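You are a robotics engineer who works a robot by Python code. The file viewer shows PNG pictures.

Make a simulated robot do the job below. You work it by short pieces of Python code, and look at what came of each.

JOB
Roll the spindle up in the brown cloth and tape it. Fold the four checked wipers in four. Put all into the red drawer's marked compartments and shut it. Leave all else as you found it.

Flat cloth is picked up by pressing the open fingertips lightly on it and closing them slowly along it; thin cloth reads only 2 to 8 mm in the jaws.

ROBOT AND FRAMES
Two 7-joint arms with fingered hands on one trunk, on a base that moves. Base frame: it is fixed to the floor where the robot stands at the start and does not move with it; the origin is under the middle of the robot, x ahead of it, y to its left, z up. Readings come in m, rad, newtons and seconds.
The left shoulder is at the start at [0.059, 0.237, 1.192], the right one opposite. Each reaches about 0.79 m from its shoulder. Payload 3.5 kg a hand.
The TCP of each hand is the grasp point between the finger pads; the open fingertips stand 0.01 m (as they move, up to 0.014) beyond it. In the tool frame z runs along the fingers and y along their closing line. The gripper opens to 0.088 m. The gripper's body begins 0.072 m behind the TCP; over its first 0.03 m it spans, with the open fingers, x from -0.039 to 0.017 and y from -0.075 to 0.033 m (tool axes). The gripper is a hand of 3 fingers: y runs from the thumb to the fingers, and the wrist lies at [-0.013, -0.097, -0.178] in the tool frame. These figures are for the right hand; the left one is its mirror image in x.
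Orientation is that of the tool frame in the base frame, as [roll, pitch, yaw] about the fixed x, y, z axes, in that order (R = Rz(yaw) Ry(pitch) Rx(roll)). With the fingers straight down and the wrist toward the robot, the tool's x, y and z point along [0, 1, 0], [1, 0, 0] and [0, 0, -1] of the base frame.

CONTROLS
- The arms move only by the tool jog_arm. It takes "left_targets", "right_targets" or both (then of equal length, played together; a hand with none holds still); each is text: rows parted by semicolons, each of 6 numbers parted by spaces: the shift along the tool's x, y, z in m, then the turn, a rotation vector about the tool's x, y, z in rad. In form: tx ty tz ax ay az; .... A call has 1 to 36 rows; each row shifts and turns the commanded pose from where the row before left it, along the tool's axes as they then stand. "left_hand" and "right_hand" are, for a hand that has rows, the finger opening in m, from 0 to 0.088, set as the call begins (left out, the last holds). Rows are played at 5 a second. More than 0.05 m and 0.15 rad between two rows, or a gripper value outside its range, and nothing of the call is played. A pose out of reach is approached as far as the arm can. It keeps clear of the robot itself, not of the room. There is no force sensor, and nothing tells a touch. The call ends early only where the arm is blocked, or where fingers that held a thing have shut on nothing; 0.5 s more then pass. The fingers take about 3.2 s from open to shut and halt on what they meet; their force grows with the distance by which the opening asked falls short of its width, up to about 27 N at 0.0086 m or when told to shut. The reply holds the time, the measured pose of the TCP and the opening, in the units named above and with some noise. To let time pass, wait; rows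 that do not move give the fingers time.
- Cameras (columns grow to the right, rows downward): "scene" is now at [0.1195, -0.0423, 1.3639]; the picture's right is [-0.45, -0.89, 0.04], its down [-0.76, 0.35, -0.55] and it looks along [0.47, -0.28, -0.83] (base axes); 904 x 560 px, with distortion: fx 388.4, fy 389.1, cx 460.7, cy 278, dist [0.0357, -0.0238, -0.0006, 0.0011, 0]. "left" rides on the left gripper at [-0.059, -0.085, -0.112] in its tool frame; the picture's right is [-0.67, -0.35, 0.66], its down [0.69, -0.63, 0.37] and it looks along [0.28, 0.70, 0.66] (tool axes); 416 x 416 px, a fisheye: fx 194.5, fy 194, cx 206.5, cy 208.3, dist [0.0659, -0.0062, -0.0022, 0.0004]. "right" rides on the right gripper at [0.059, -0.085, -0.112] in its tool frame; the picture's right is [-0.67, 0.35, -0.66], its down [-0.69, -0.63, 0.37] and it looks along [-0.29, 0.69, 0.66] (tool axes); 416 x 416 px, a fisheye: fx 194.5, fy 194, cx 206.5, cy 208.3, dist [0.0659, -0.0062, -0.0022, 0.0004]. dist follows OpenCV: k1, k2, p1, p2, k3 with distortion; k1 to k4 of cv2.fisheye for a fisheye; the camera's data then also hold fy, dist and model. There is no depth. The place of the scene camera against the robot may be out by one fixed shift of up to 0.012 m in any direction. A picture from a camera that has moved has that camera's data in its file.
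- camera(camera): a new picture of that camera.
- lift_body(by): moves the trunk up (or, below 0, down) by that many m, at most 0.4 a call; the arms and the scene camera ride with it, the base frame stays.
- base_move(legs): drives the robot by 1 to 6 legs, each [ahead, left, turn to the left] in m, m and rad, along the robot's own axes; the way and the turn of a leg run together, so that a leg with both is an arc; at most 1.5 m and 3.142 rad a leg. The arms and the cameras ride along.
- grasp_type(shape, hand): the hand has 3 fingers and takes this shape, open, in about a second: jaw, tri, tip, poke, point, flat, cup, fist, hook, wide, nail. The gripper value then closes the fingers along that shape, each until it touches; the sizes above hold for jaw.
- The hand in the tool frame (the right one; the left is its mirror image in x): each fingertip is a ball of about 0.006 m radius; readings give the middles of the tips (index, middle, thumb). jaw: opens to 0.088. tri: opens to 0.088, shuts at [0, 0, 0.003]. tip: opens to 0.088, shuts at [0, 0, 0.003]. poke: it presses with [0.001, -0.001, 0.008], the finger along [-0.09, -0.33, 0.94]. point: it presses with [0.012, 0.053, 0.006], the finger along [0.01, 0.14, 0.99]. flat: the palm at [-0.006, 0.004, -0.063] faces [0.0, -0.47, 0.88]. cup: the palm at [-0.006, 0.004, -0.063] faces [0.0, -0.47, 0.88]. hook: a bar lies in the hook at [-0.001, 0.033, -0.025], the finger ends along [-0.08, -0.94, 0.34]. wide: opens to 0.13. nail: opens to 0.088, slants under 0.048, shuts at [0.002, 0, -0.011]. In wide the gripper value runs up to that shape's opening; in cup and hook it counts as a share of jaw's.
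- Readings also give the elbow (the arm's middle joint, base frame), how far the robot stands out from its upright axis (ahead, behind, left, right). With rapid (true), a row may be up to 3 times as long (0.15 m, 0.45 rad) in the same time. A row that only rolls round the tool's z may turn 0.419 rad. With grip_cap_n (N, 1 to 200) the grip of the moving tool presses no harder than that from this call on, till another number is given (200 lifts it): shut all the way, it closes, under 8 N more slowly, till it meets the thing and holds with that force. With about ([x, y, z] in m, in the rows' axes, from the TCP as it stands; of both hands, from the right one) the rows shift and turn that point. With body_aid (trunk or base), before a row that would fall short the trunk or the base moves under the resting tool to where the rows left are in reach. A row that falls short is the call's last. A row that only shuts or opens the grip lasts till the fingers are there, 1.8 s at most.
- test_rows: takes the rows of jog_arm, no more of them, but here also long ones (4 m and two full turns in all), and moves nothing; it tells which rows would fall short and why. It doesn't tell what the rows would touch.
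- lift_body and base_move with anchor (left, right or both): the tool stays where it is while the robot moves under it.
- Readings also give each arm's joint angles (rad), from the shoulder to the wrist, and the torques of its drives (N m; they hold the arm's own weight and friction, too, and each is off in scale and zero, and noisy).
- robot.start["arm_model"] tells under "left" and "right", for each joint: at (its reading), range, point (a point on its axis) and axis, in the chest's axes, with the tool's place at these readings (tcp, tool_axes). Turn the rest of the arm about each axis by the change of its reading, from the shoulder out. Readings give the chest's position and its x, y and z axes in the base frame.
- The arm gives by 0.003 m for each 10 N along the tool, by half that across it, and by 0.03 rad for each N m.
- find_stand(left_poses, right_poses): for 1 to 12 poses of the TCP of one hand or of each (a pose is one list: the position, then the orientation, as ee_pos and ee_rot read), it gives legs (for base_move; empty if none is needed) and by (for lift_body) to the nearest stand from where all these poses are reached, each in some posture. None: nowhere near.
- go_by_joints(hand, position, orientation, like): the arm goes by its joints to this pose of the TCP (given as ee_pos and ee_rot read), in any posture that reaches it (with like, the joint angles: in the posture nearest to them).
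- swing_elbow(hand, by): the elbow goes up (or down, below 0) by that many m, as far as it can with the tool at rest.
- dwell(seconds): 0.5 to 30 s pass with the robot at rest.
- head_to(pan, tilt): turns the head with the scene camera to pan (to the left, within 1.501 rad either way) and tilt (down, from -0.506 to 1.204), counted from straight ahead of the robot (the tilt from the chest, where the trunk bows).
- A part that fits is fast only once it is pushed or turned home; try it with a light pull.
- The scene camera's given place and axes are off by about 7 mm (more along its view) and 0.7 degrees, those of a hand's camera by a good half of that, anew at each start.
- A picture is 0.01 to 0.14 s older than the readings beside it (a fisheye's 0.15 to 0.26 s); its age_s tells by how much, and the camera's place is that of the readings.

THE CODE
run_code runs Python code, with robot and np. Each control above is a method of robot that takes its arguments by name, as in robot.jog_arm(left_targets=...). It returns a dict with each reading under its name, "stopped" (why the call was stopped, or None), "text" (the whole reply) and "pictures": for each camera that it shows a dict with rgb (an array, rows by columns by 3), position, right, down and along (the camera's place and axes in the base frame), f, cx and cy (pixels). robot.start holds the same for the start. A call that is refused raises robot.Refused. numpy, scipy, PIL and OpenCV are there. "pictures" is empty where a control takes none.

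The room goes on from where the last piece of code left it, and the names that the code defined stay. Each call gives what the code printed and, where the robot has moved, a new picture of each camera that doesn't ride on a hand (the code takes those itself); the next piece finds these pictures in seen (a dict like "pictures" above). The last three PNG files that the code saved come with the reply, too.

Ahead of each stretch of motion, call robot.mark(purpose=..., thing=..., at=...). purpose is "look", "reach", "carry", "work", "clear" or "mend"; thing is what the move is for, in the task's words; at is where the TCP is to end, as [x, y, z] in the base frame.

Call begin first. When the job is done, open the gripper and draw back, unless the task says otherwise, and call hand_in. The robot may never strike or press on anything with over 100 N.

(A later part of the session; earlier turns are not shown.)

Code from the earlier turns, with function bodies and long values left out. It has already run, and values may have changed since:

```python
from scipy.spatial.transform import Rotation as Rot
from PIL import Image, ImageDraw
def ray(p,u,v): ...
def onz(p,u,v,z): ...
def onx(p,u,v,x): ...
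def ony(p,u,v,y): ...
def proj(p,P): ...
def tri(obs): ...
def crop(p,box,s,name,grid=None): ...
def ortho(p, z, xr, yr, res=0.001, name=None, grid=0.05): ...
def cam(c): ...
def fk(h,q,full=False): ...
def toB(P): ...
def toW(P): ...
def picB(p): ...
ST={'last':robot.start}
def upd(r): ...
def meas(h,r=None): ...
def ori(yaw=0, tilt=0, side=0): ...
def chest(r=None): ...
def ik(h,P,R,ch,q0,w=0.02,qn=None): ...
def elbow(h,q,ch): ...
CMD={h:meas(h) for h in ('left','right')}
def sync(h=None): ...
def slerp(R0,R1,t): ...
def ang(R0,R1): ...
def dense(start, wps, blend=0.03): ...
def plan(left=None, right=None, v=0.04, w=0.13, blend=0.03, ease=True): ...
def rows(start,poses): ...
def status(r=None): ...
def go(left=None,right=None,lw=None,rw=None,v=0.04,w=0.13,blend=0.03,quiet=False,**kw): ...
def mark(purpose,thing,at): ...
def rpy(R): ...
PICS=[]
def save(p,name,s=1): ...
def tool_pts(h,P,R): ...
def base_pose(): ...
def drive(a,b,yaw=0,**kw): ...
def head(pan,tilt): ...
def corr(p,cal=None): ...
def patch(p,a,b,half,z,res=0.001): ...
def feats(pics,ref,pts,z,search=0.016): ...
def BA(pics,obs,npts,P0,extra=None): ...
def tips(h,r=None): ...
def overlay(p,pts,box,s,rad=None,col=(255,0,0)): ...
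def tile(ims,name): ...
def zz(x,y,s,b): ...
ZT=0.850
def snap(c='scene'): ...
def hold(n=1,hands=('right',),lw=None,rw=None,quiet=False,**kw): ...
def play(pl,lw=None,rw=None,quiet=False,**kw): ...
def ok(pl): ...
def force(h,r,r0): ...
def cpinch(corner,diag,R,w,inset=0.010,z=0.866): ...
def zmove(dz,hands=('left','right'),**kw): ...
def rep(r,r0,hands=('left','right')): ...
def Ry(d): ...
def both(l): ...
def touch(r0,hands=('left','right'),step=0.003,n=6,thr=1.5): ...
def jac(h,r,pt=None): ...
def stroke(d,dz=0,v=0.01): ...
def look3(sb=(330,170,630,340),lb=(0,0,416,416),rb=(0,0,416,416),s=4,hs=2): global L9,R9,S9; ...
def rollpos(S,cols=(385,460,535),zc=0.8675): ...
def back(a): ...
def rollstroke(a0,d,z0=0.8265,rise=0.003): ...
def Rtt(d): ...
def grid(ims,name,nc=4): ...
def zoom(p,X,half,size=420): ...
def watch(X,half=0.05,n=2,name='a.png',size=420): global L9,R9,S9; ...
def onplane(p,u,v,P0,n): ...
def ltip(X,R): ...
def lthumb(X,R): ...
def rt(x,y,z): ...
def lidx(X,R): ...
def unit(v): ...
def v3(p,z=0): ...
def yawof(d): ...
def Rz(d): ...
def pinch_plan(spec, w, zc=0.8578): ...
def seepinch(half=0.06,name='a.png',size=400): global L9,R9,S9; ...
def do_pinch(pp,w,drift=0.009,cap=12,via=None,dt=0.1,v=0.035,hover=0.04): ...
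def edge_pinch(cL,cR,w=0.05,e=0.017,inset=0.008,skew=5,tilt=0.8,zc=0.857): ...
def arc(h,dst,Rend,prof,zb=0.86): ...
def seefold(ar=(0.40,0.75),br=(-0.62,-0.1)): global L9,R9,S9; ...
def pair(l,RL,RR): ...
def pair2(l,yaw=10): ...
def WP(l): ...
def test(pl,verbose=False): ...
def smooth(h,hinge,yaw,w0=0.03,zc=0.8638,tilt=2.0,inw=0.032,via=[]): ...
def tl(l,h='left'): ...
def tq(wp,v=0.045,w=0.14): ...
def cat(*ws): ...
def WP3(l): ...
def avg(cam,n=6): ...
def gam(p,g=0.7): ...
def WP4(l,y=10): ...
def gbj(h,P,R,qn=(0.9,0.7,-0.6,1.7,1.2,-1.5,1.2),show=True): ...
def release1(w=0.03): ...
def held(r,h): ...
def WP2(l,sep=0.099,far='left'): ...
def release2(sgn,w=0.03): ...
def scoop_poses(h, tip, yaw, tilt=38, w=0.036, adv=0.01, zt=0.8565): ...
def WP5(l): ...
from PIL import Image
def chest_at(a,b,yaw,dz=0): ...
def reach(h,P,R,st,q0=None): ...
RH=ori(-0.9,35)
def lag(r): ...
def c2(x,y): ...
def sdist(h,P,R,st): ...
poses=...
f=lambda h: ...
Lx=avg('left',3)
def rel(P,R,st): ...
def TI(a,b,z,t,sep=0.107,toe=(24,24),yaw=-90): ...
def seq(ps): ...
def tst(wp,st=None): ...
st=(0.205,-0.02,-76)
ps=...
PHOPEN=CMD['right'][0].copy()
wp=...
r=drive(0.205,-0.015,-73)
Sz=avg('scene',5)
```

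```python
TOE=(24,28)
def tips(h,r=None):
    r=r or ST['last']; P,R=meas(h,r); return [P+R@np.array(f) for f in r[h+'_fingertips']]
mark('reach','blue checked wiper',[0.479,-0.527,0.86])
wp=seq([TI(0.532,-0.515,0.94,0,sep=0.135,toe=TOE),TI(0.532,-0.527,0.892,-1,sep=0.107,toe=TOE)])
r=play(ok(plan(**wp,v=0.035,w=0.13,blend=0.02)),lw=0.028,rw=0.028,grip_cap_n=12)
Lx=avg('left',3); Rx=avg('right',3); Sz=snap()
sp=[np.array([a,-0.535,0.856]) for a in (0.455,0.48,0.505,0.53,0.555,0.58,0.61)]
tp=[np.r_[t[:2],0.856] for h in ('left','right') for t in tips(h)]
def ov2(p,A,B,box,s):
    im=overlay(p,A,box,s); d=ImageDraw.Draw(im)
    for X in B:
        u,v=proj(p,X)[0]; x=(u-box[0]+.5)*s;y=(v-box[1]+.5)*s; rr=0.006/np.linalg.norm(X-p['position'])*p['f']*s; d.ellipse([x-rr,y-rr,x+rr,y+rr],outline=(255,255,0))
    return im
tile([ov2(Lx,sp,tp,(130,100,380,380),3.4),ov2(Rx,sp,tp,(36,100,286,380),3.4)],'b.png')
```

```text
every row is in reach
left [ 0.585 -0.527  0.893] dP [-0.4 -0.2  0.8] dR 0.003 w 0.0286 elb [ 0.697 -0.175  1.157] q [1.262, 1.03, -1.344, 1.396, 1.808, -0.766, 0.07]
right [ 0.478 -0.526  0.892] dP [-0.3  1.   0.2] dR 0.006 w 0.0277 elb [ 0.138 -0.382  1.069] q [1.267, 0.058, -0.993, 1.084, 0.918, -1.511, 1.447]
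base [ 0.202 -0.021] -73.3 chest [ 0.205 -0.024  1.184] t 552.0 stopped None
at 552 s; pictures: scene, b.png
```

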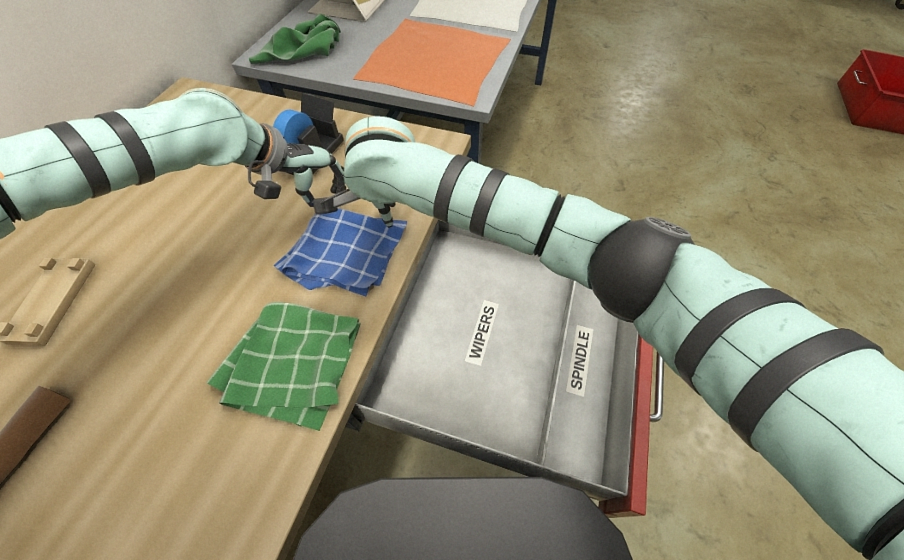

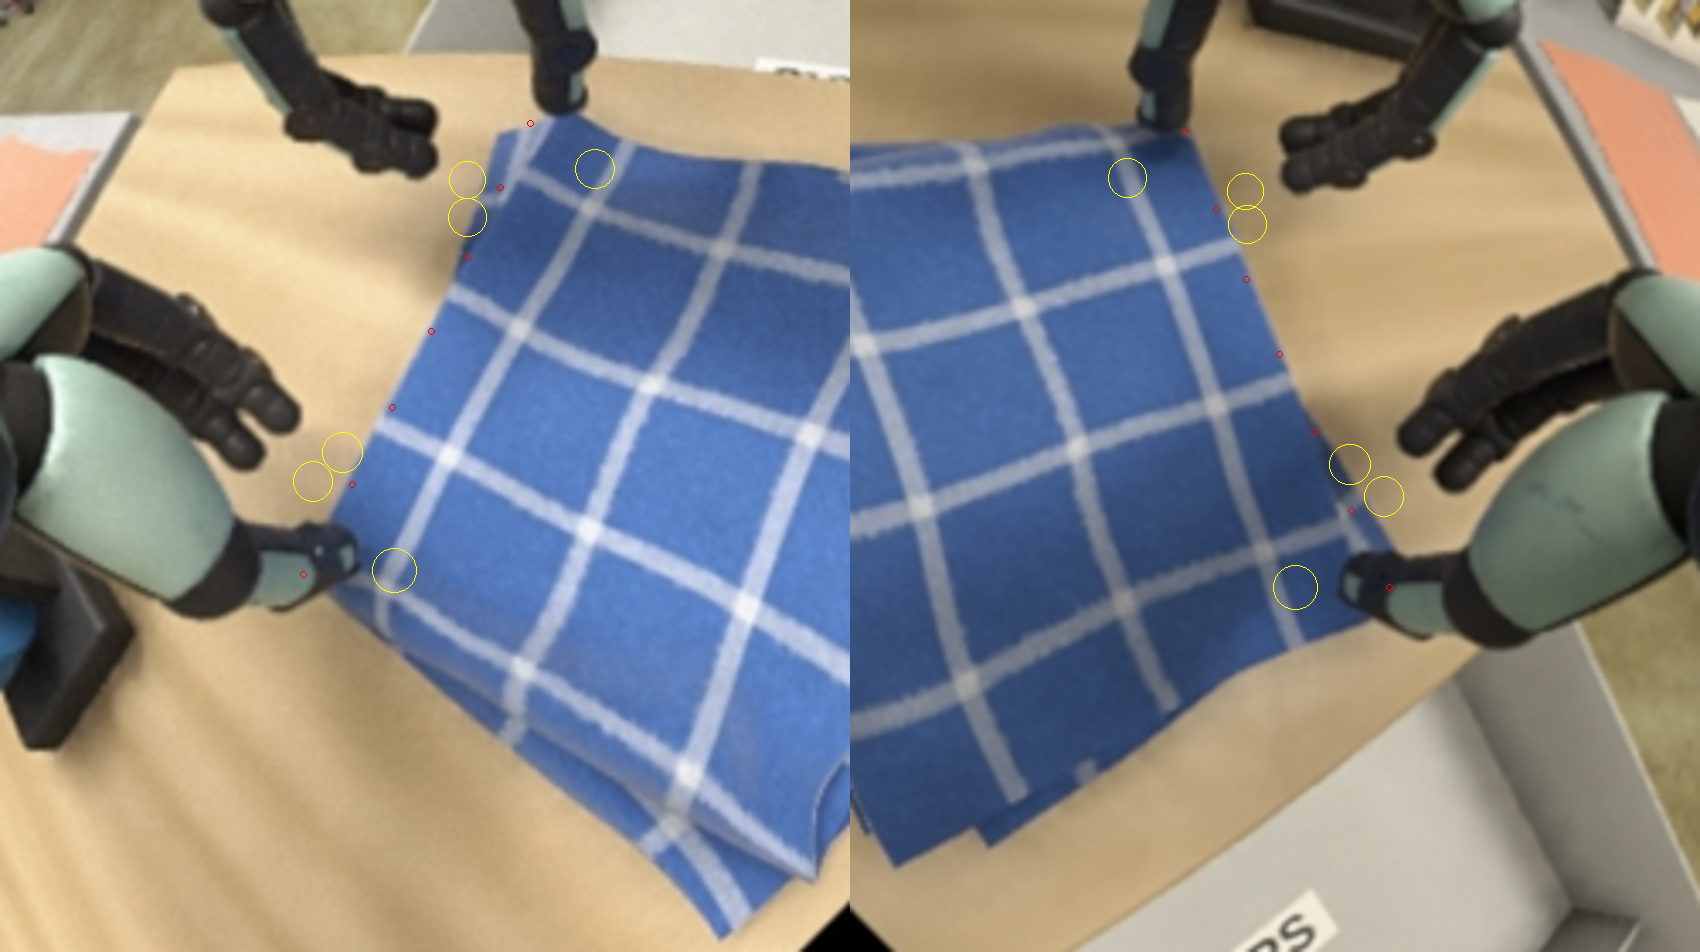

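```python
pp=pinch_plan({'left':((0.585,-0.529),-114,-3.0),'right':((0.479,-0.532),-62,-3.0)},0.031,0.8598)
r=do_pinch(pp,0.031,drift=0.0,hover=0)
mark('carry','blue checked wiper',[0.476,-0.53,0.895])
wp={'left':[([0.588,-0.528,0.895],ori(-114,-2))],'right':[([0.477,-0.529,0.895],ori(-62,-2))]}
r=play(plan(**wp,v=0.012)); print([round(held(r,h),4) for h in ('left','right')])
Lx=avg('left',2); Rx=avg('right',2)
tile([overlay(Lx,[],(130,100,380,380),3.4),overlay(Rx,[],(36,100,286,380),3.4)],'b.png')
```

```text
every row is in reach
left cmd 0.8598 meas 0.8607 F [ 0.3 -0.8  2.2] dt [-1.24 -1.06 -0.93 -0.25  0.1  -0.3   0.  ] [0.003 0.003 0.002]
right cmd 0.8598 meas 0.8608 F [ 0.1 -0.1  1.2] dt [-0.11 -1.03 -0.33 -0.51  0.07 -0.07 -0.05] [0.004 0.002 0.002]
left [ 0.584 -0.529  0.862] dP [-0.8  0.   2.2] dR 0.005 w 0.0 elb [ 0.685 -0.187  1.14 ] q [1.237, 0.956, -1.36, 1.309, 1.787, -0.771, 0.047]
right [ 0.479 -0.532  0.861] dP [0.3 0.2 1.6] dR 0.006 w 0.0 elb [ 0.153 -0.372  1.067] q [1.271, 0.002, -1.004, 0.911, 0.913, -1.398, 1.349]
base [ 0.202 -0.021] -73.3 chest [ 0.205 -0.023  1.184] t 556.7 stopped None
left cmd 0.8598 meas 0.8620 F [-0.8 -0.6  5.8] dt [-3.3  -0.21 -2.39 -0.46 -0.19 -0.6  -0.05] [0.003 0.005 0.003]
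right cmd 0.8598 meas 0.8614 F [ 2.4 -1.   3. ] dt [-1.92  0.13 -0.89 -1.06  0.26 -0.47 -0.06] [0.004 0.003 0.002]
left [[-0.0019, 0.0015, 0.0025], [0.0092, 0.001, 0.0053], [0.0011, -0.0109, 0.0033]]
right [[0.0006, 0.0043, 0.0036], [-0.0093, 0.0033, 0.0028], [-0.0007, -0.0077, 0.0023]]
left [ 0.587 -0.528  0.894] dP [-1.  -0.1 -0.9] dR 0.002 w 0.0 elb [ 0.695 -0.178  1.157] q [1.265, 1.018, -1.335, 1.377, 1.812, -0.801, 0.075]
right [ 0.477 -0.529  0.895] dP [0.3 0.1 0.1] dR 0.003 w 0.0 elb [ 0.142 -0.383  1.076] q [1.292, 0.054, -0.997, 1.047, 0.958, -1.513, 1.426]
base [ 0.202 -0.021] -73.3 chest [ 0.206 -0.024  1.185] t 558.0 stopped None
[np.float64(0.0112), np.float64(0.0115)]
at 558 s; pictures: scene, b.png
```

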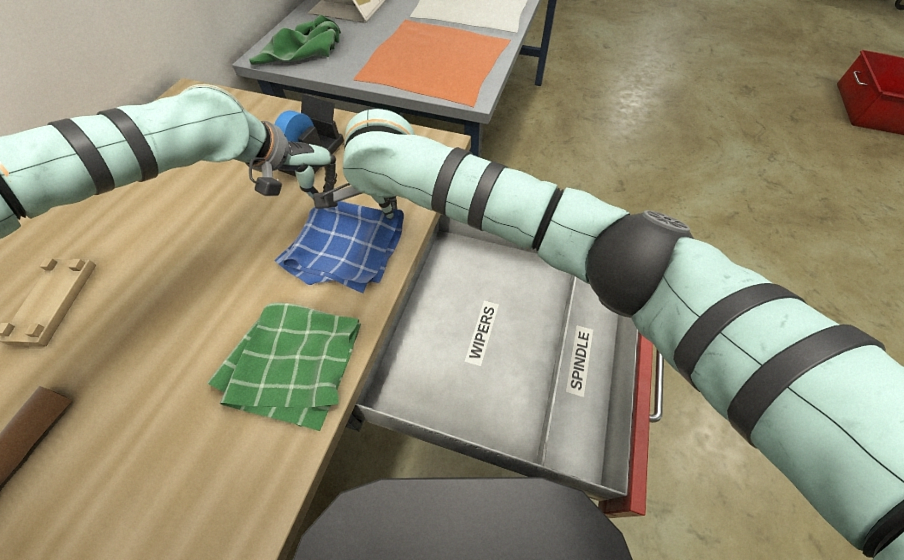

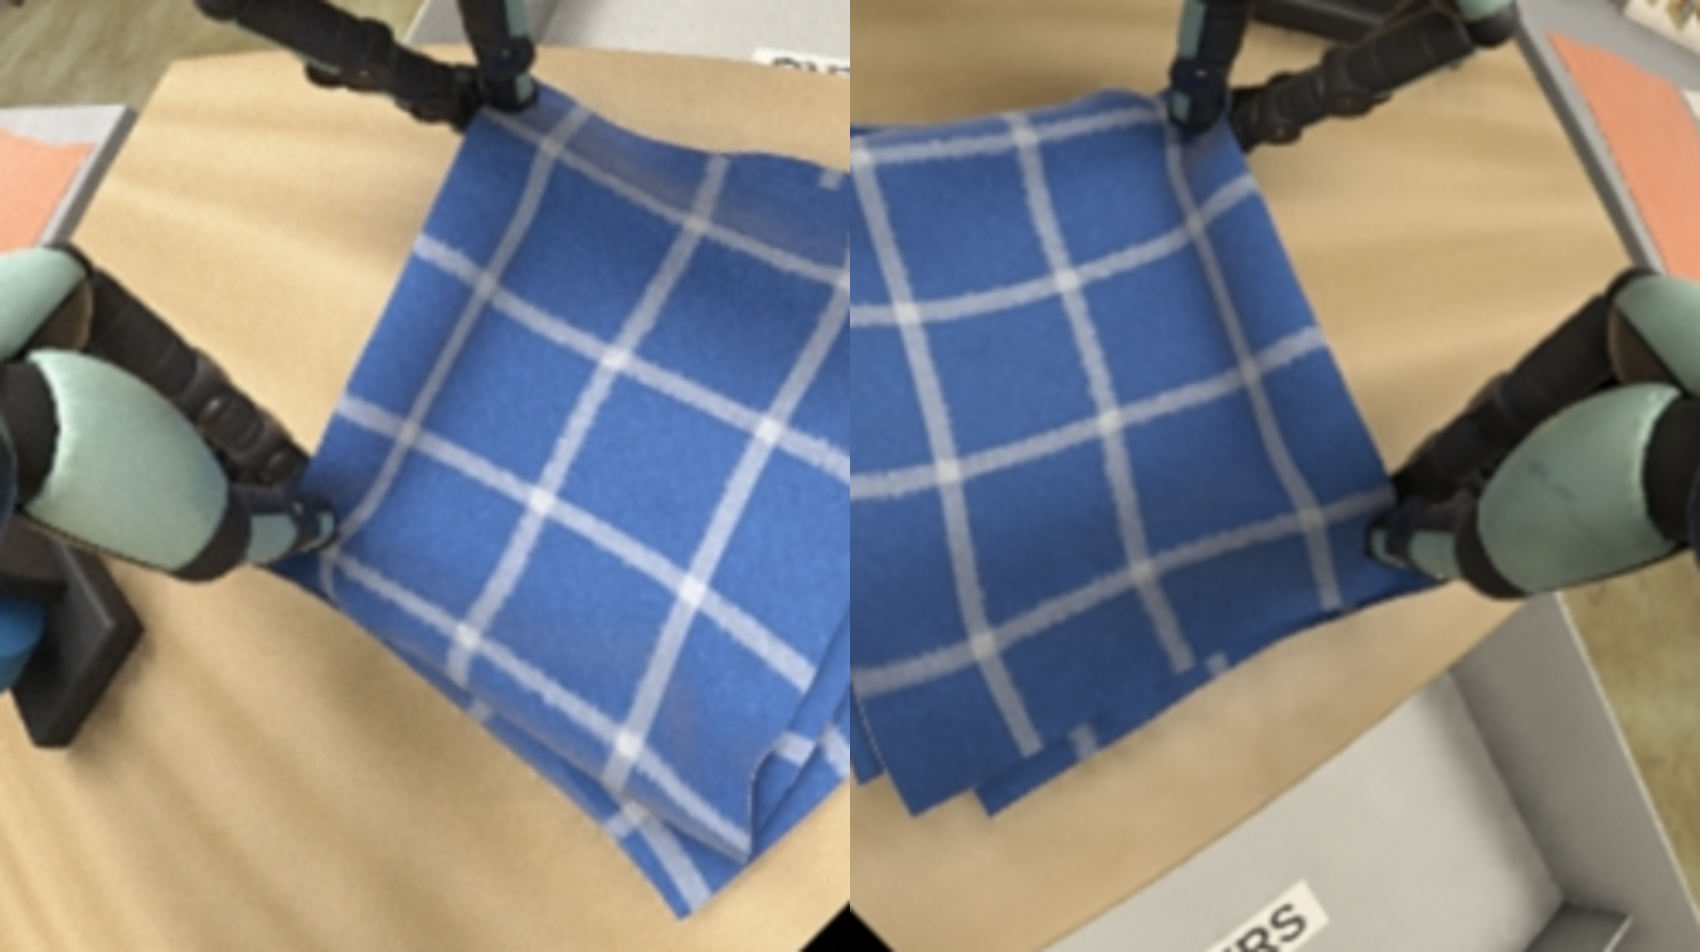

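```python
SEP=0.110
def T2(l,sep=None,toe=None,yaw=-90): return seq([TI(a,b,z,t,sep=sep or SEP,toe=toe or TOE,yaw=yaw) for a,b,z,t in l])
carry=[(0.532,-0.495,0.95,-2),(0.528,-0.46,1.018,0),(0.40,-0.455,1.02,0),(0.27,-0.43,0.96,0),(0.252,-0.36,0.875,0)]
lay=[(0.252,-0.35,0.838,0),(0.252,-0.425,0.822,0),(0.252,-0.48,0.80,1),(0.252,-0.53,0.77,2),(0.252,-0.567,0.74,3),(0.252,-0.592,0.718,4)]
print(tq(T2(carry+lay)))
print(tst(T2(carry+lay)))
st=(*base_pose()[:2],np.degrees(base_pose()[2]))
print([[round(float(sdist(h,*TI(*x,sep=SEP,toe=TOE)[h],st)),3) for h in ('left','right')] for x in carry+lay])
```

```text
(20, 'OK')
every row is in reach
[[0.453, 0.532], [0.41, 0.503], [0.366, 0.396], [0.349, 0.292], [0.314, 0.259], [0.324, 0.275], [0.394, 0.331], [0.449, 0.38], [0.504, 0.433], [0.549, 0.476], [0.58, 0.506]]
at 558 s; pictures: scene
```

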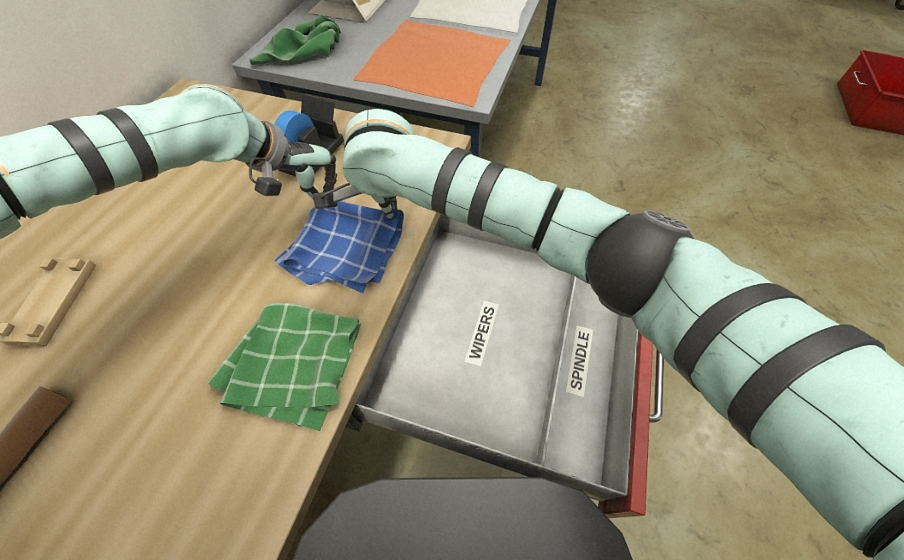

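```python
mark('carry','blue checked wiper',[0.197,-0.592,0.718])
carry[-1]=(0.252,-0.365,0.88,0)
r=play(ok(plan(**T2(carry),v=[0.025,0.03,0.04,0.04,0.03],blend=0.03))); print([round(held(r,h),4) for h in ('left','right')])
Lx=avg('left',3); Rx=avg('right',3); Sz=avg('scene',3)
tile([overlay(Lx,[],(66,66,416,416),2.5),overlay(Rx,[],(0,66,350,416),2.5)],'b.png')
crop(Sz,(340,180,680,520),3,'a.png',20)
```

```text
every row is in reach
left [ 0.305 -0.365  0.88 ] dP [-2.3 -0.5 -0.4] dR 0.003 w 0.0 elb [ 0.632 -0.237  1.124] q [1.307, 0.714, -1.543, 2.211, 0.909, -1.342, 1.679]
right [ 0.195 -0.365  0.879] dP [-2.3  0.4 -0.7] dR 0.002 w 0.0 elb [-0.136 -0.33   0.986] q [0.578, 0.763, -0.997, 2.492, 0.929, -2.082, 1.894]
base [ 0.202 -0.021] -73.3 chest [ 0.203 -0.023  1.185] t 561.9 stopped None
[np.float64(0.0107), np.float64(0.0117)]
at 563 s; pictures: scene, b.png, a.png
```

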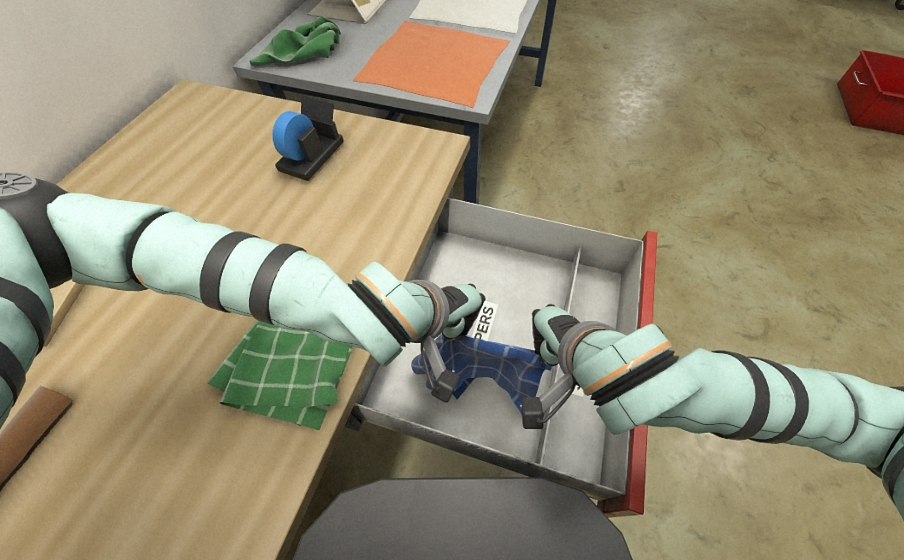

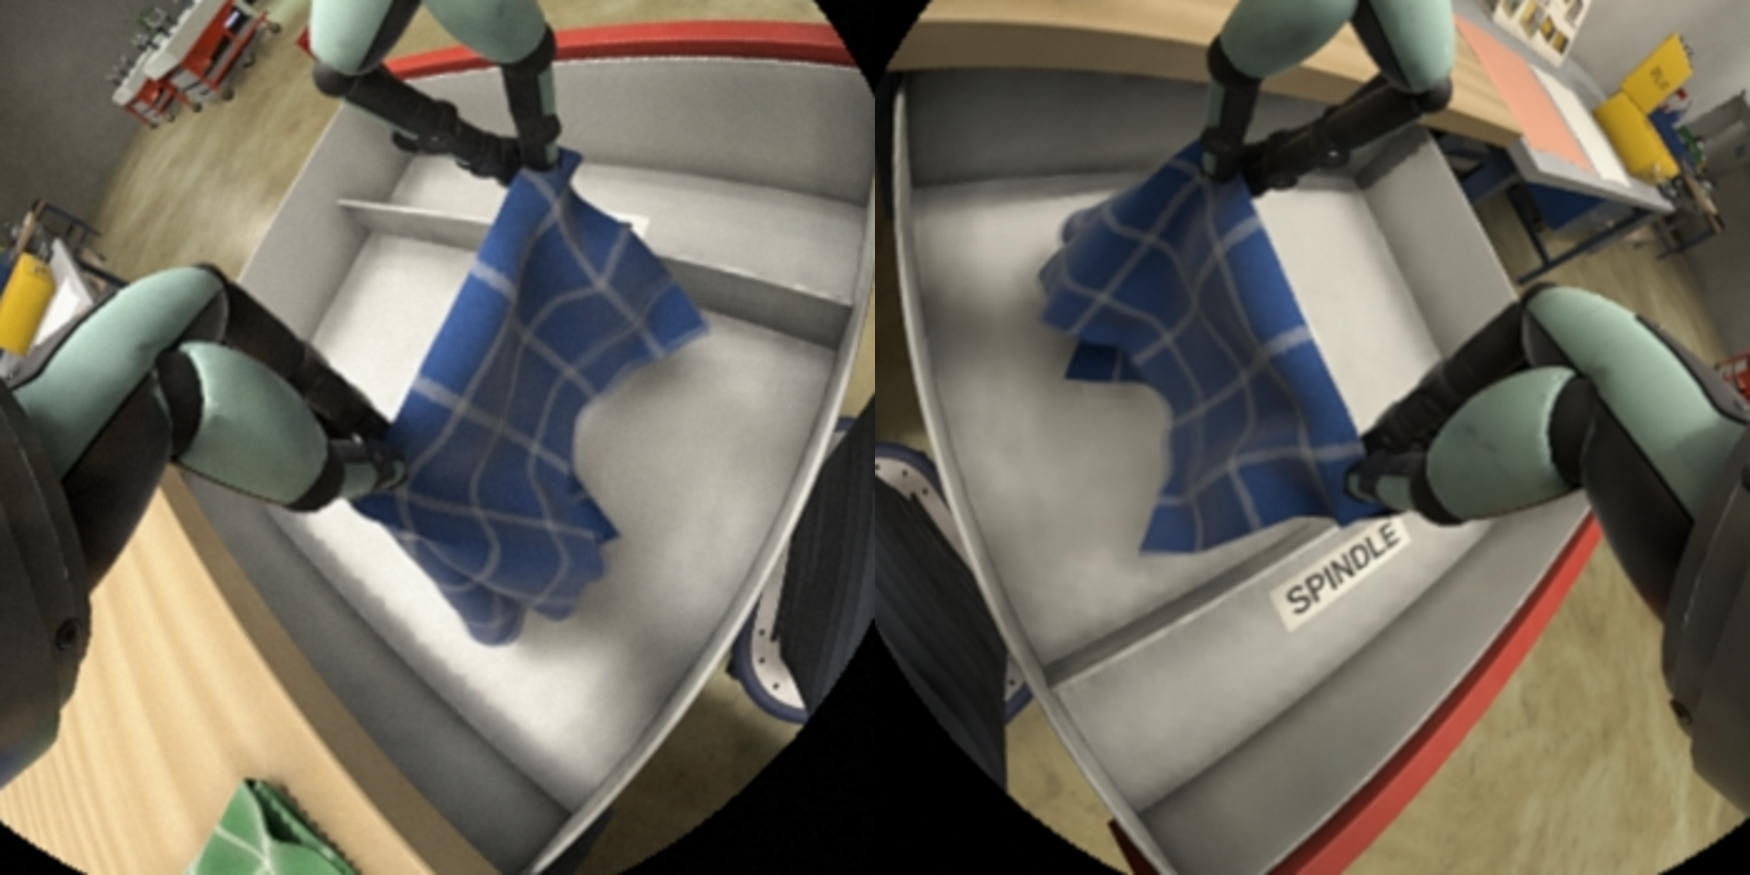

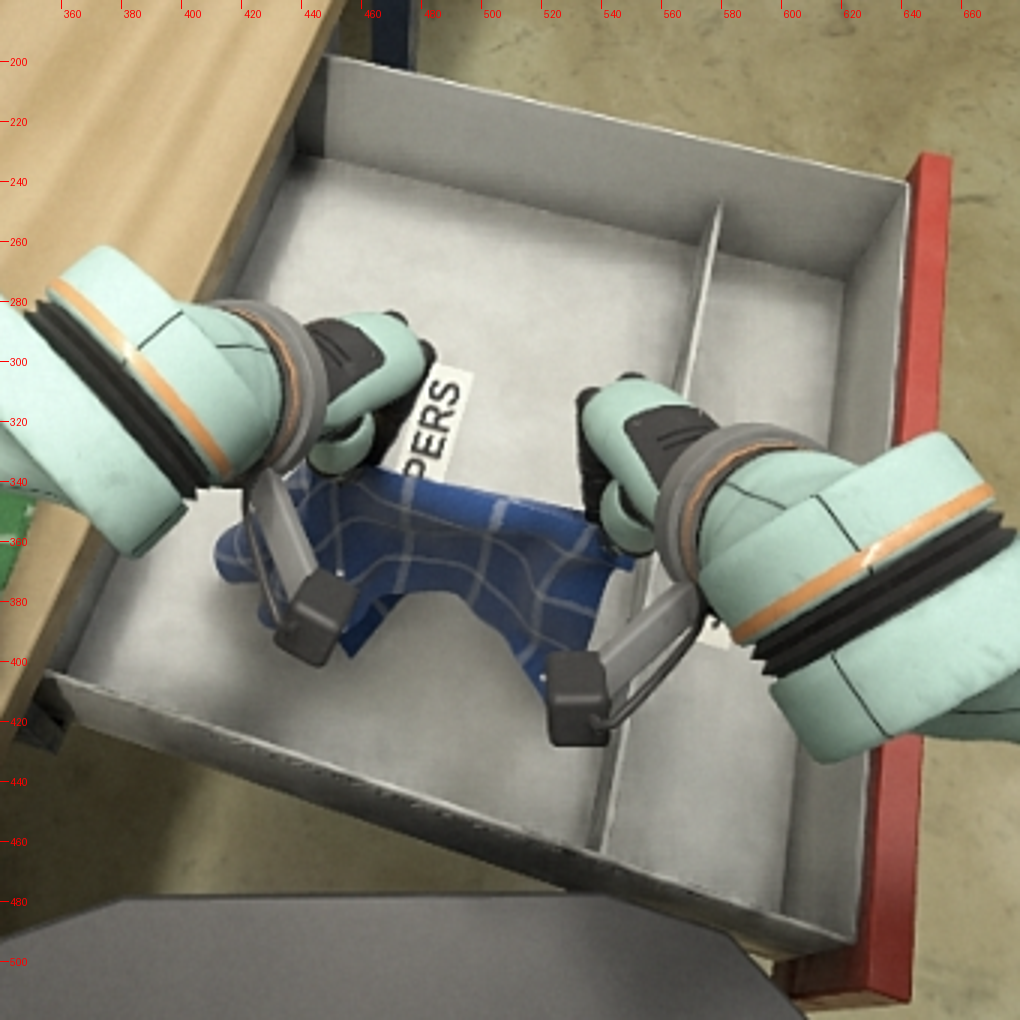

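```python
cl=lambda x,y:(Lx,x/2.5+65.5,y/2.5+65.5); cr=lambda x,y:(Rx,(x-875)/2.5-.5,y/2.5+65.5); cs=lambda x,y:(Sz,339.5+x/3,179.5+y/3)
for n,o in [('corner r',[cl(710,326),cr(1141,551)]),('corner in',[cl(621,538),cr(1066,378),cs(352,657)]),('corner l',[cl(570,617),cr(1041,318)]),('div near top',[cl(853,306),cr(1051,686)]),('div near bot',[cl(838,350),cr(1041,665)]),('floor far back',[cr(1357,177),cs(294,153)]),('div far top',[cl(338,202),cs(722,200)]),('floor near back',[cl(572,808),cr(912,190)]),('floor near front',[cl(868,208),cr(1140,812)])]:
    print(n,tri(o))
print('far wall top',[onz(*cs(*p),0.805).round(3) for p in [(330,56),(907,183)]],'near',[onz(*cs(*p),0.805).round(3) for p in [(50,673),(853,941)]])
```

```text
corner r (array([ 0.194, -0.309,  0.769]), [0.0014, 0.0014])
corner in (array([ 0.301, -0.322,  0.697]), [0.0027, 0.0014, 0.0015])
corner l (array([ 0.372, -0.334,  0.631]), [0.0016, 0.0016])
div near top (array([ 0.158, -0.247,  0.755]), [0.0011, 0.0011])
div near bot (array([ 0.159, -0.246,  0.705]), [0.0005, 0.0005])
floor far back (array([ 0.442, -0.658,  0.706]), [0.0021, 0.0021])
div far top (array([ 0.148, -0.66 ,  0.753]), [0.0008, 0.0008])
floor near back (array([ 0.448, -0.252,  0.702]), [0.0006, 0.0006])
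floor near front (array([ 0.059, -0.245,  0.7  ]), [0.0016, 0.0016])
far wall top [array([ 0.415, -0.664,  0.805]), array([ 0.051, -0.659,  0.805])] near [array([ 0.424, -0.248,  0.805]), array([ 0.057, -0.242,  0.805])]
at 563 s; pictures: none, as the robot has not moved
```

```python
zs=[0.70,0.715,0.73,0.745,0.76,0.775]
A=[onz(*cr(1066,378),z) for z in zs]; Bq=[onz(*cr(1041,318),z) for z in zs]
print(np.round(A,3)); 
def gm(p,g=0.7): q=dict(p); q['rgb']=(255*(p['rgb']/255.)**g).astype(np.uint8); return q
def ov3(p,sets,box,s):
    im=overlay(gm(p),[],box,s); d=ImageDraw.Draw(im)
    for pts,col in zip(sets,[(255,0,0),(255,255,0),(0,255,0),(0,255,255)]):
        for X in pts:
            u,v=proj(p,X)[0]; x=(u-box[0]+.5)*s;y=(v-box[1]+.5)*s; d.ellipse([x-3,y-3,x+3,y+3],outline=col)
    return im
tile([ov3(Lx,[A,Bq],(220,200,370,350),5),ov3(Sz,[A,Bq],(400,320,490,410),8.3)],'b.png')
ov3(Rx,[A,Bq],(40,110,190,300),5).save('a.png')
```

```text
[[ 0.3   -0.323  0.7  ]
 [ 0.295 -0.32   0.715]
 [ 0.291 -0.316  0.73 ]
 [ 0.286 -0.313  0.745]
 [ 0.282 -0.31   0.76 ]
 [ 0.277 -0.307  0.775]]
at 563 s; pictures: b.png, a.png
```

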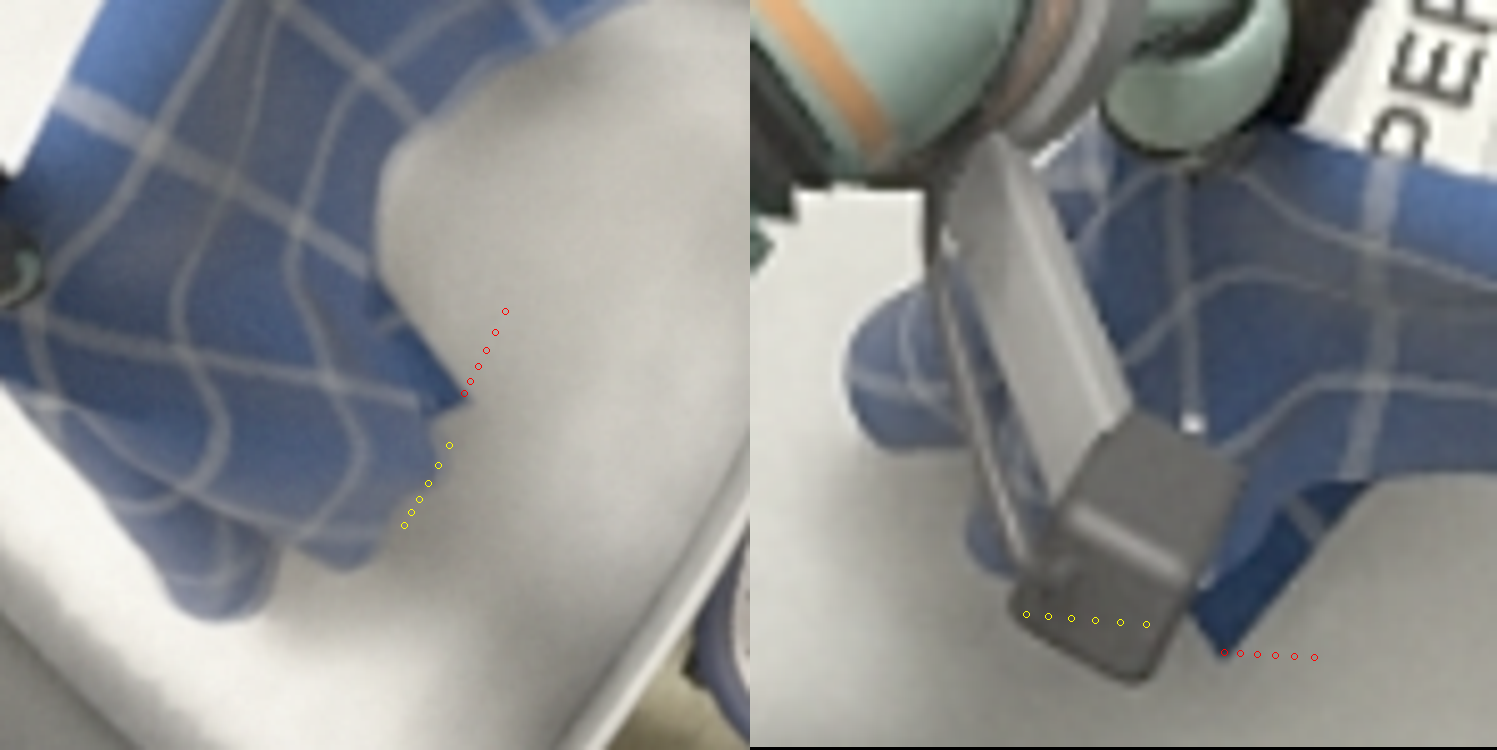

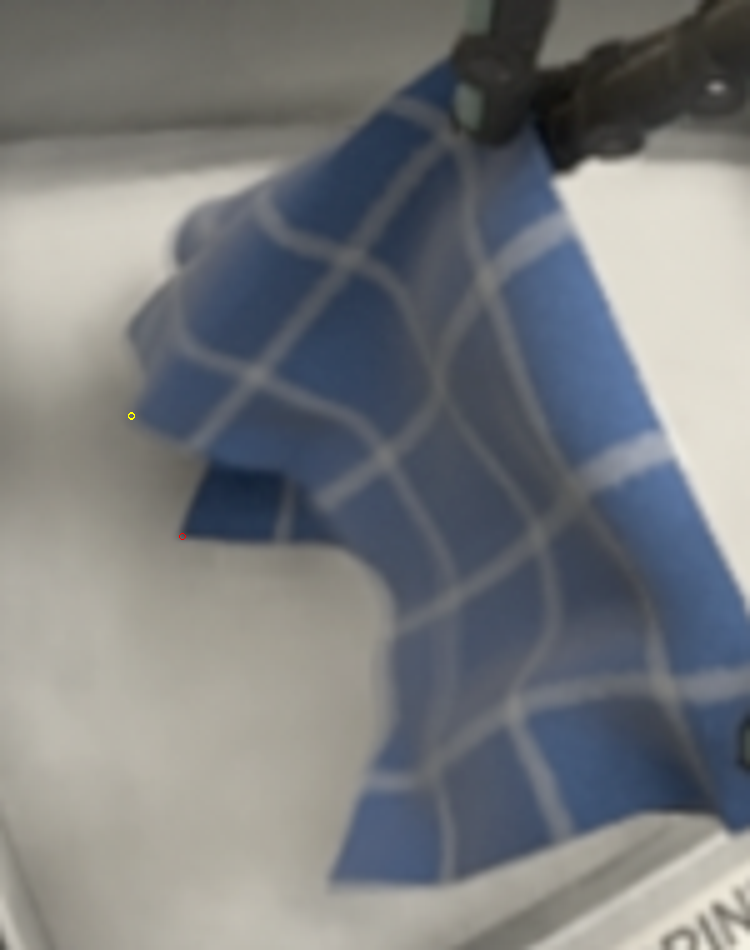

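```python
last=None
for i,p in enumerate(PICS):
    if p['cam']=='scene':
        t=p['state']['time_s']
        if t!=last and 120<t<330: print(i,t,np.round(toB(p['state']['right_ee_pos']),2),end=' | ')
        last=t
```

```text
96 120.6 [ 0.68 -0.08  1.03] | 99 122.5 [ 0.64 -0.01  0.93] | 102 124.4 [ 0.64 -0.01  0.93] | 105 126.5 [ 0.64 -0.01  0.93] | 108 127.8 [ 0.64 -0.01  0.93] | 114 129.6 [ 0.64 -0.01  0.92] | 120 132.0 [ 0.63 -0.01  0.89] | 126 135.0 [ 0.63 -0.01  0.89] | 129 138.9 [ 0.6  -0.02  0.9 ] | 132 143.4 [ 0.58 -0.27  0.96] | 135 147.7 [ 0.58 -0.27  0.96] | 138 155.8 [ 0.58 -0.27  0.96] | 141 159.5 [ 0.58 -0.27  0.96] | 144 164.8 [ 0.69 -0.14  0.96] | 147 167.9 [ 0.67 -0.49  0.96] | 150 175.0 [ 0.73 -0.48  0.86] | 153 176.6 [ 0.72 -0.48  0.88] | 156 185.9 [ 0.74 -0.46  0.86] | 159 187.7 [ 0.73 -0.46  0.89] | 162 194.7 [ 0.48 -0.45  0.88] | 165 197.6 [ 0.52 -0.45  0.89] | 168 199.9 [ 0.63 -0.46  0.97] | 171 203.4 [ 0.5  -0.45  0.87] | 172 205.4 [ 0.48 -0.46  0.88] | 175 209.5 [ 0.45 -0.45  0.89] | 178 216.9 [ 0.55 -0.48  0.86] | 181 218.9 [ 0.56 -0.48  0.88] | 182 222.1 [ 0.66 -0.48  1.02] | 186 226.8 [ 0.49 -0.48  0.87] | 189 229.7 [ 0.56 -0.48  0.94] | 192 233.1 [ 0.75 -0.48  1.03] | 195 235.7 [ 0.75 -0.48  1.03] | 198 238.5 [ 0.67 -0.47  0.96] | 201 241.0 [ 0.79 -0.47  0.87] | 204 244.8 [ 0.77 -0.47  0.95] | 207 253.7 [ 0.68 -0.34  0.86] | 210 255.7 [ 0.67 -0.34  1.02] | 213 262.2 [ 0.49 -0.39  0.95] | 216 264.4 [ 0.49 -0.51  0.87] | 219 269.0 [ 0.52 -0.52  0.93] | 222 275.3 [ 0.49 -0.43  0.86] | 225 279.1 [ 0.74 -0.52  1.  ] | 228 287.3 [ 0.81 -0.5   0.86] | 231 289.5 [ 0.8  -0.5   0.95] | 234 292.9 [ 0.7  -0.4   1.27] | 240 301.9 [ 0.7  -0.4   1.27] | 247 308.8 [ 0.71 -0.42  1.29] | 250 312.2 [ 0.61 -0.07  1.29] | 253 321.3 [ 0.41 -0.1   0.89] | 256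 324.6 [ 0.54 -0.1   0.87] | 259 328.0 [ 0.73 -0.1   0.87] |
at 563 s; pictures: none, as the robot has not moved
```

```python
ims=[]
for i,z in [(204,ZT+.003),(216,ZT+.005),(219,ZT+.005),(225,ZT+.005)]:
    ortho(corr(PICS[i]),z,(0.40,0.86),(-0.60,-0.14),0.00105,'t.png',0.05); ims.append(Image.open('t.png').copy())
tile(ims,'a.png')
ims=[overlay(gm(corr(PICS[i])),[],(60,80,356,376),2.9) for i in (211,212)]; tile(ims,'b.png')
ims=[overlay(gm(corr(PICS[i])),[],(60,80,356,376),2.0) for i in (214,215,217)]; tile(ims,'c.png')
```

```text
at 563 s; pictures: a.png, b.png, c.png
```

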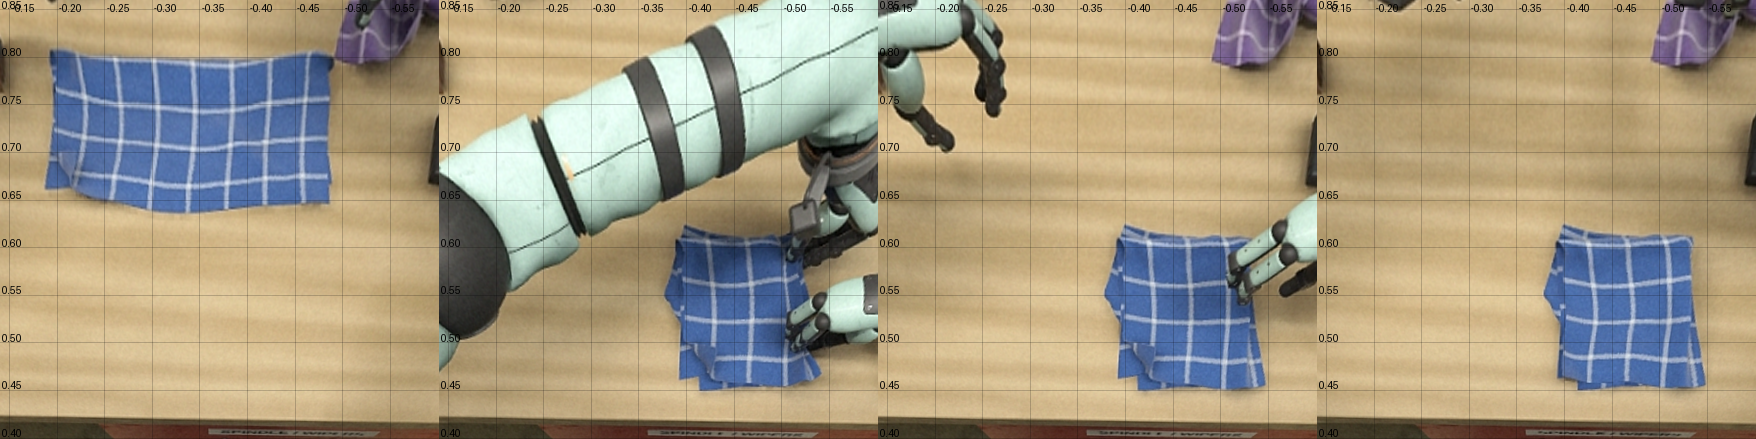

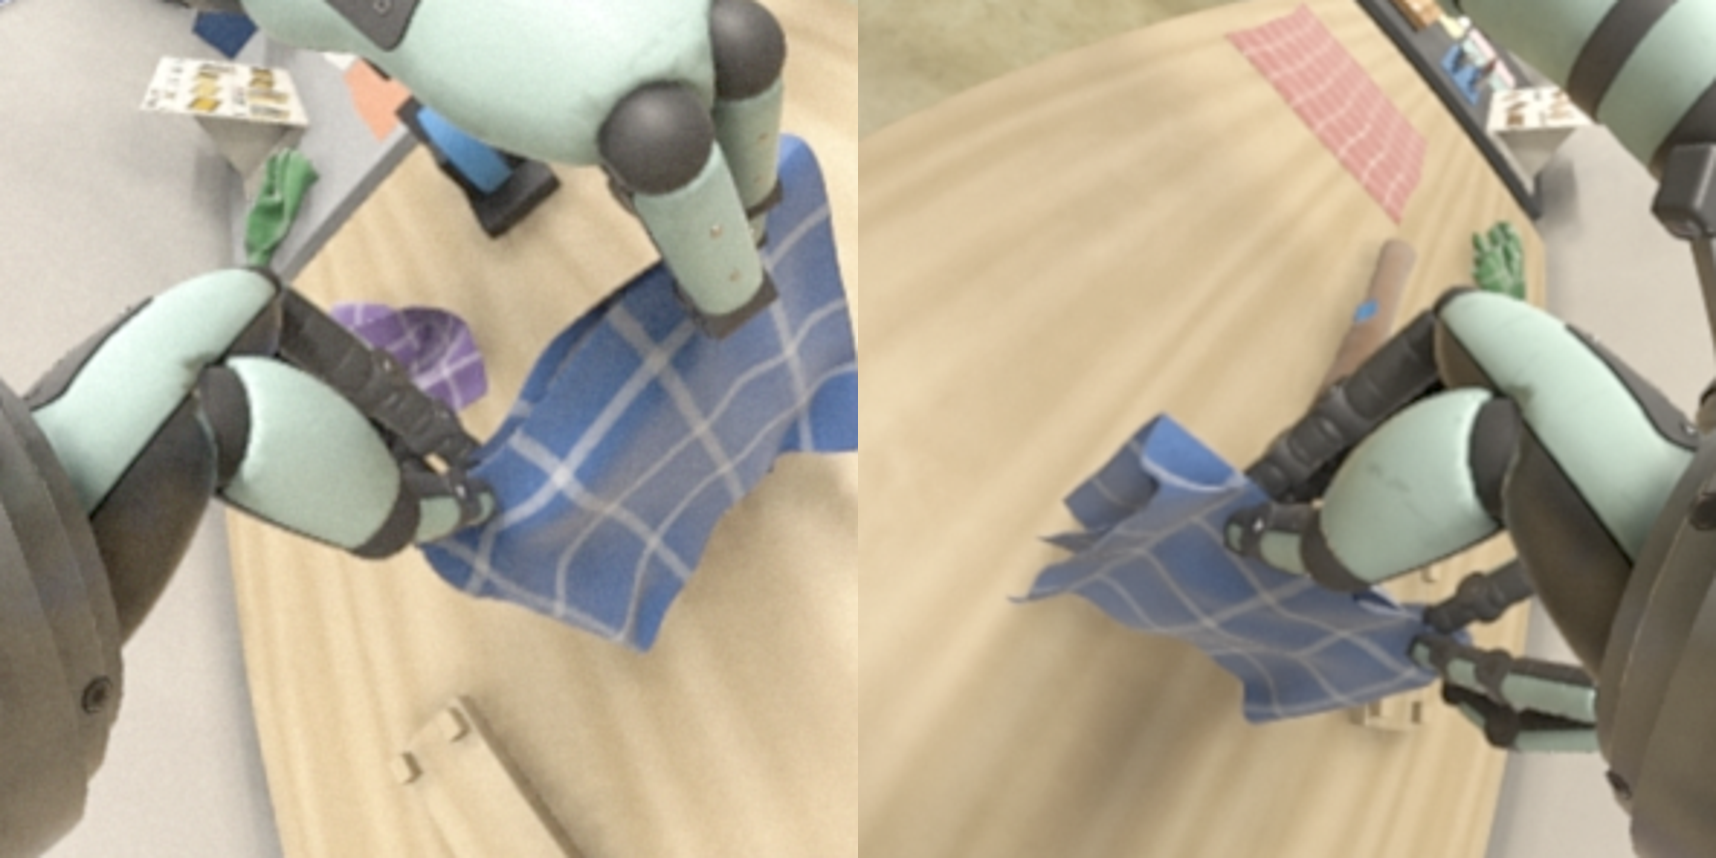

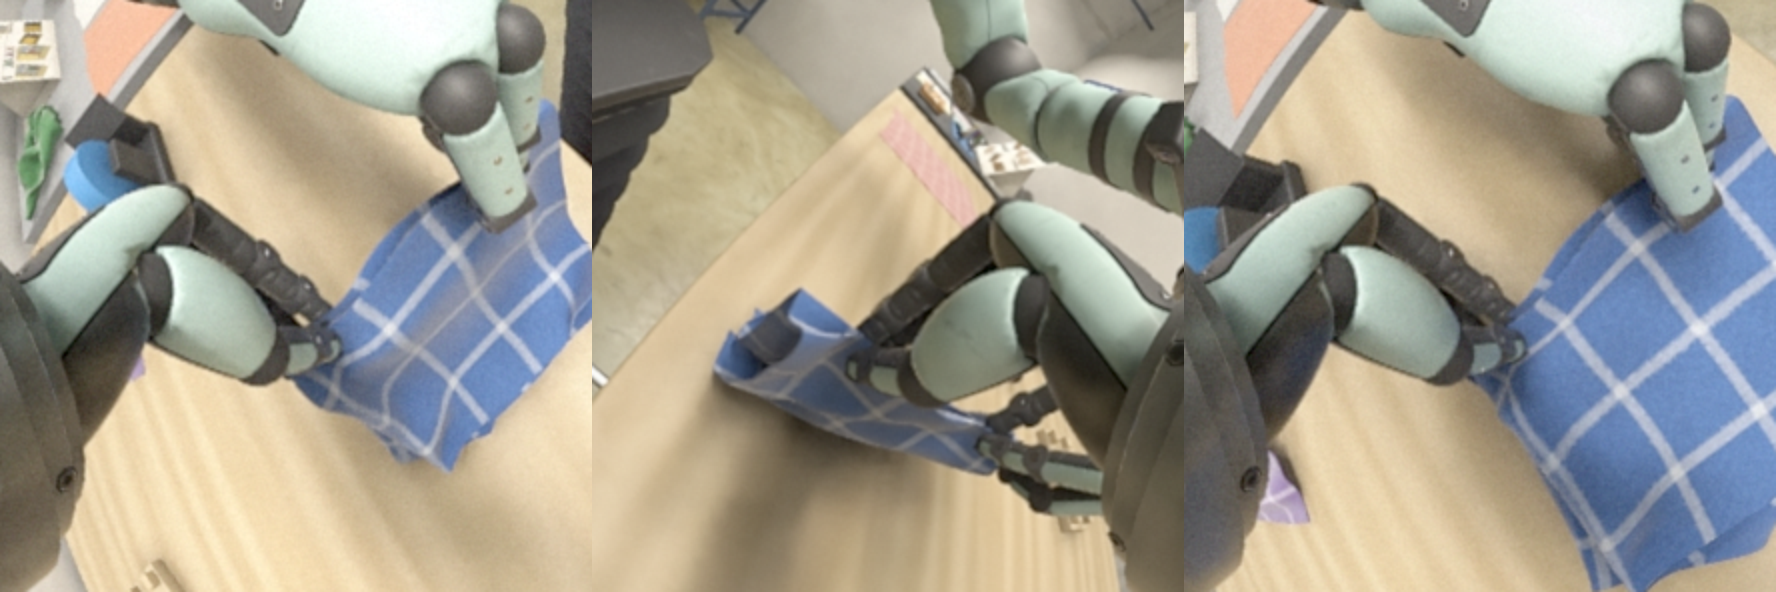

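```python
def TR(a,b,z,roll,hroll,t=0,yaw=0,hyaw=None,sep=None,toe=None):
    # pair rolled about b (left high), then turned about the vertical by yaw
    p=TI(0,0,0,t,sep=sep or SEP,toe=toe or TOE); hyaw=yaw if hyaw is None else hyaw
    Rp=Rot.from_euler('yz',[-roll,yaw],degrees=True).as_matrix(); Rh=Rot.from_euler('yz',[-hroll,hyaw],degrees=True).as_matrix()
    return {h:(np.array([a,b,z])+Rp@P,Rh@R) for h,(P,R) in p.items()}
wp=seq([TR(0.255,-0.385,0.90,20,8),TR(0.26,-0.41,0.90,52,22)])
print({h:np.round(wp[h][-1][0],3) for h in wp}, tq(wp))
mark('mend','blue checked wiper',wp['left'][-1][0])
r=play(ok(plan(**wp,v=0.02,w=0.1))); print([round(held(r,h),4) for h in ('left','right')])
Lx=avg('left',3); Rx=avg('right',3); Sz=avg('scene',3)
tile([overlay(gm(Lx),[],(66,66,416,416),2.5),overlay(gm(Rx),[],(0,66,350,416),2.5)],'b.png')
crop(Sz,(340,180,680,520),3,'a.png',20)
```

```text
{'left': array([ 0.294, -0.41 ,  0.943]), 'right': array([ 0.226, -0.41 ,  0.857])} (4, 'OK')
every row is in reach
left [ 0.292 -0.41   0.943] dP [-1.8 -0.4 -0.6] dR 0.004 w 0.0 elb [ 0.547 -0.296  1.209] q [1.674, 0.482, -1.559, 2.009, 1.421, -1.702, 1.693]
right [ 0.224 -0.409  0.857] dP [-2.2  0.9  0.6] dR 0.004 w 0.0 elb [-0.182 -0.303  0.995] q [0.445, 0.89, -0.935, 2.32, 0.461, -1.225, 1.672]
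base [ 0.202 -0.021] -73.3 chest [ 0.202 -0.023  1.185] t 565.1 stopped None
[np.float64(0.0102), np.float64(0.0118)]
at 567 s; pictures: scene, b.png, a.png
```

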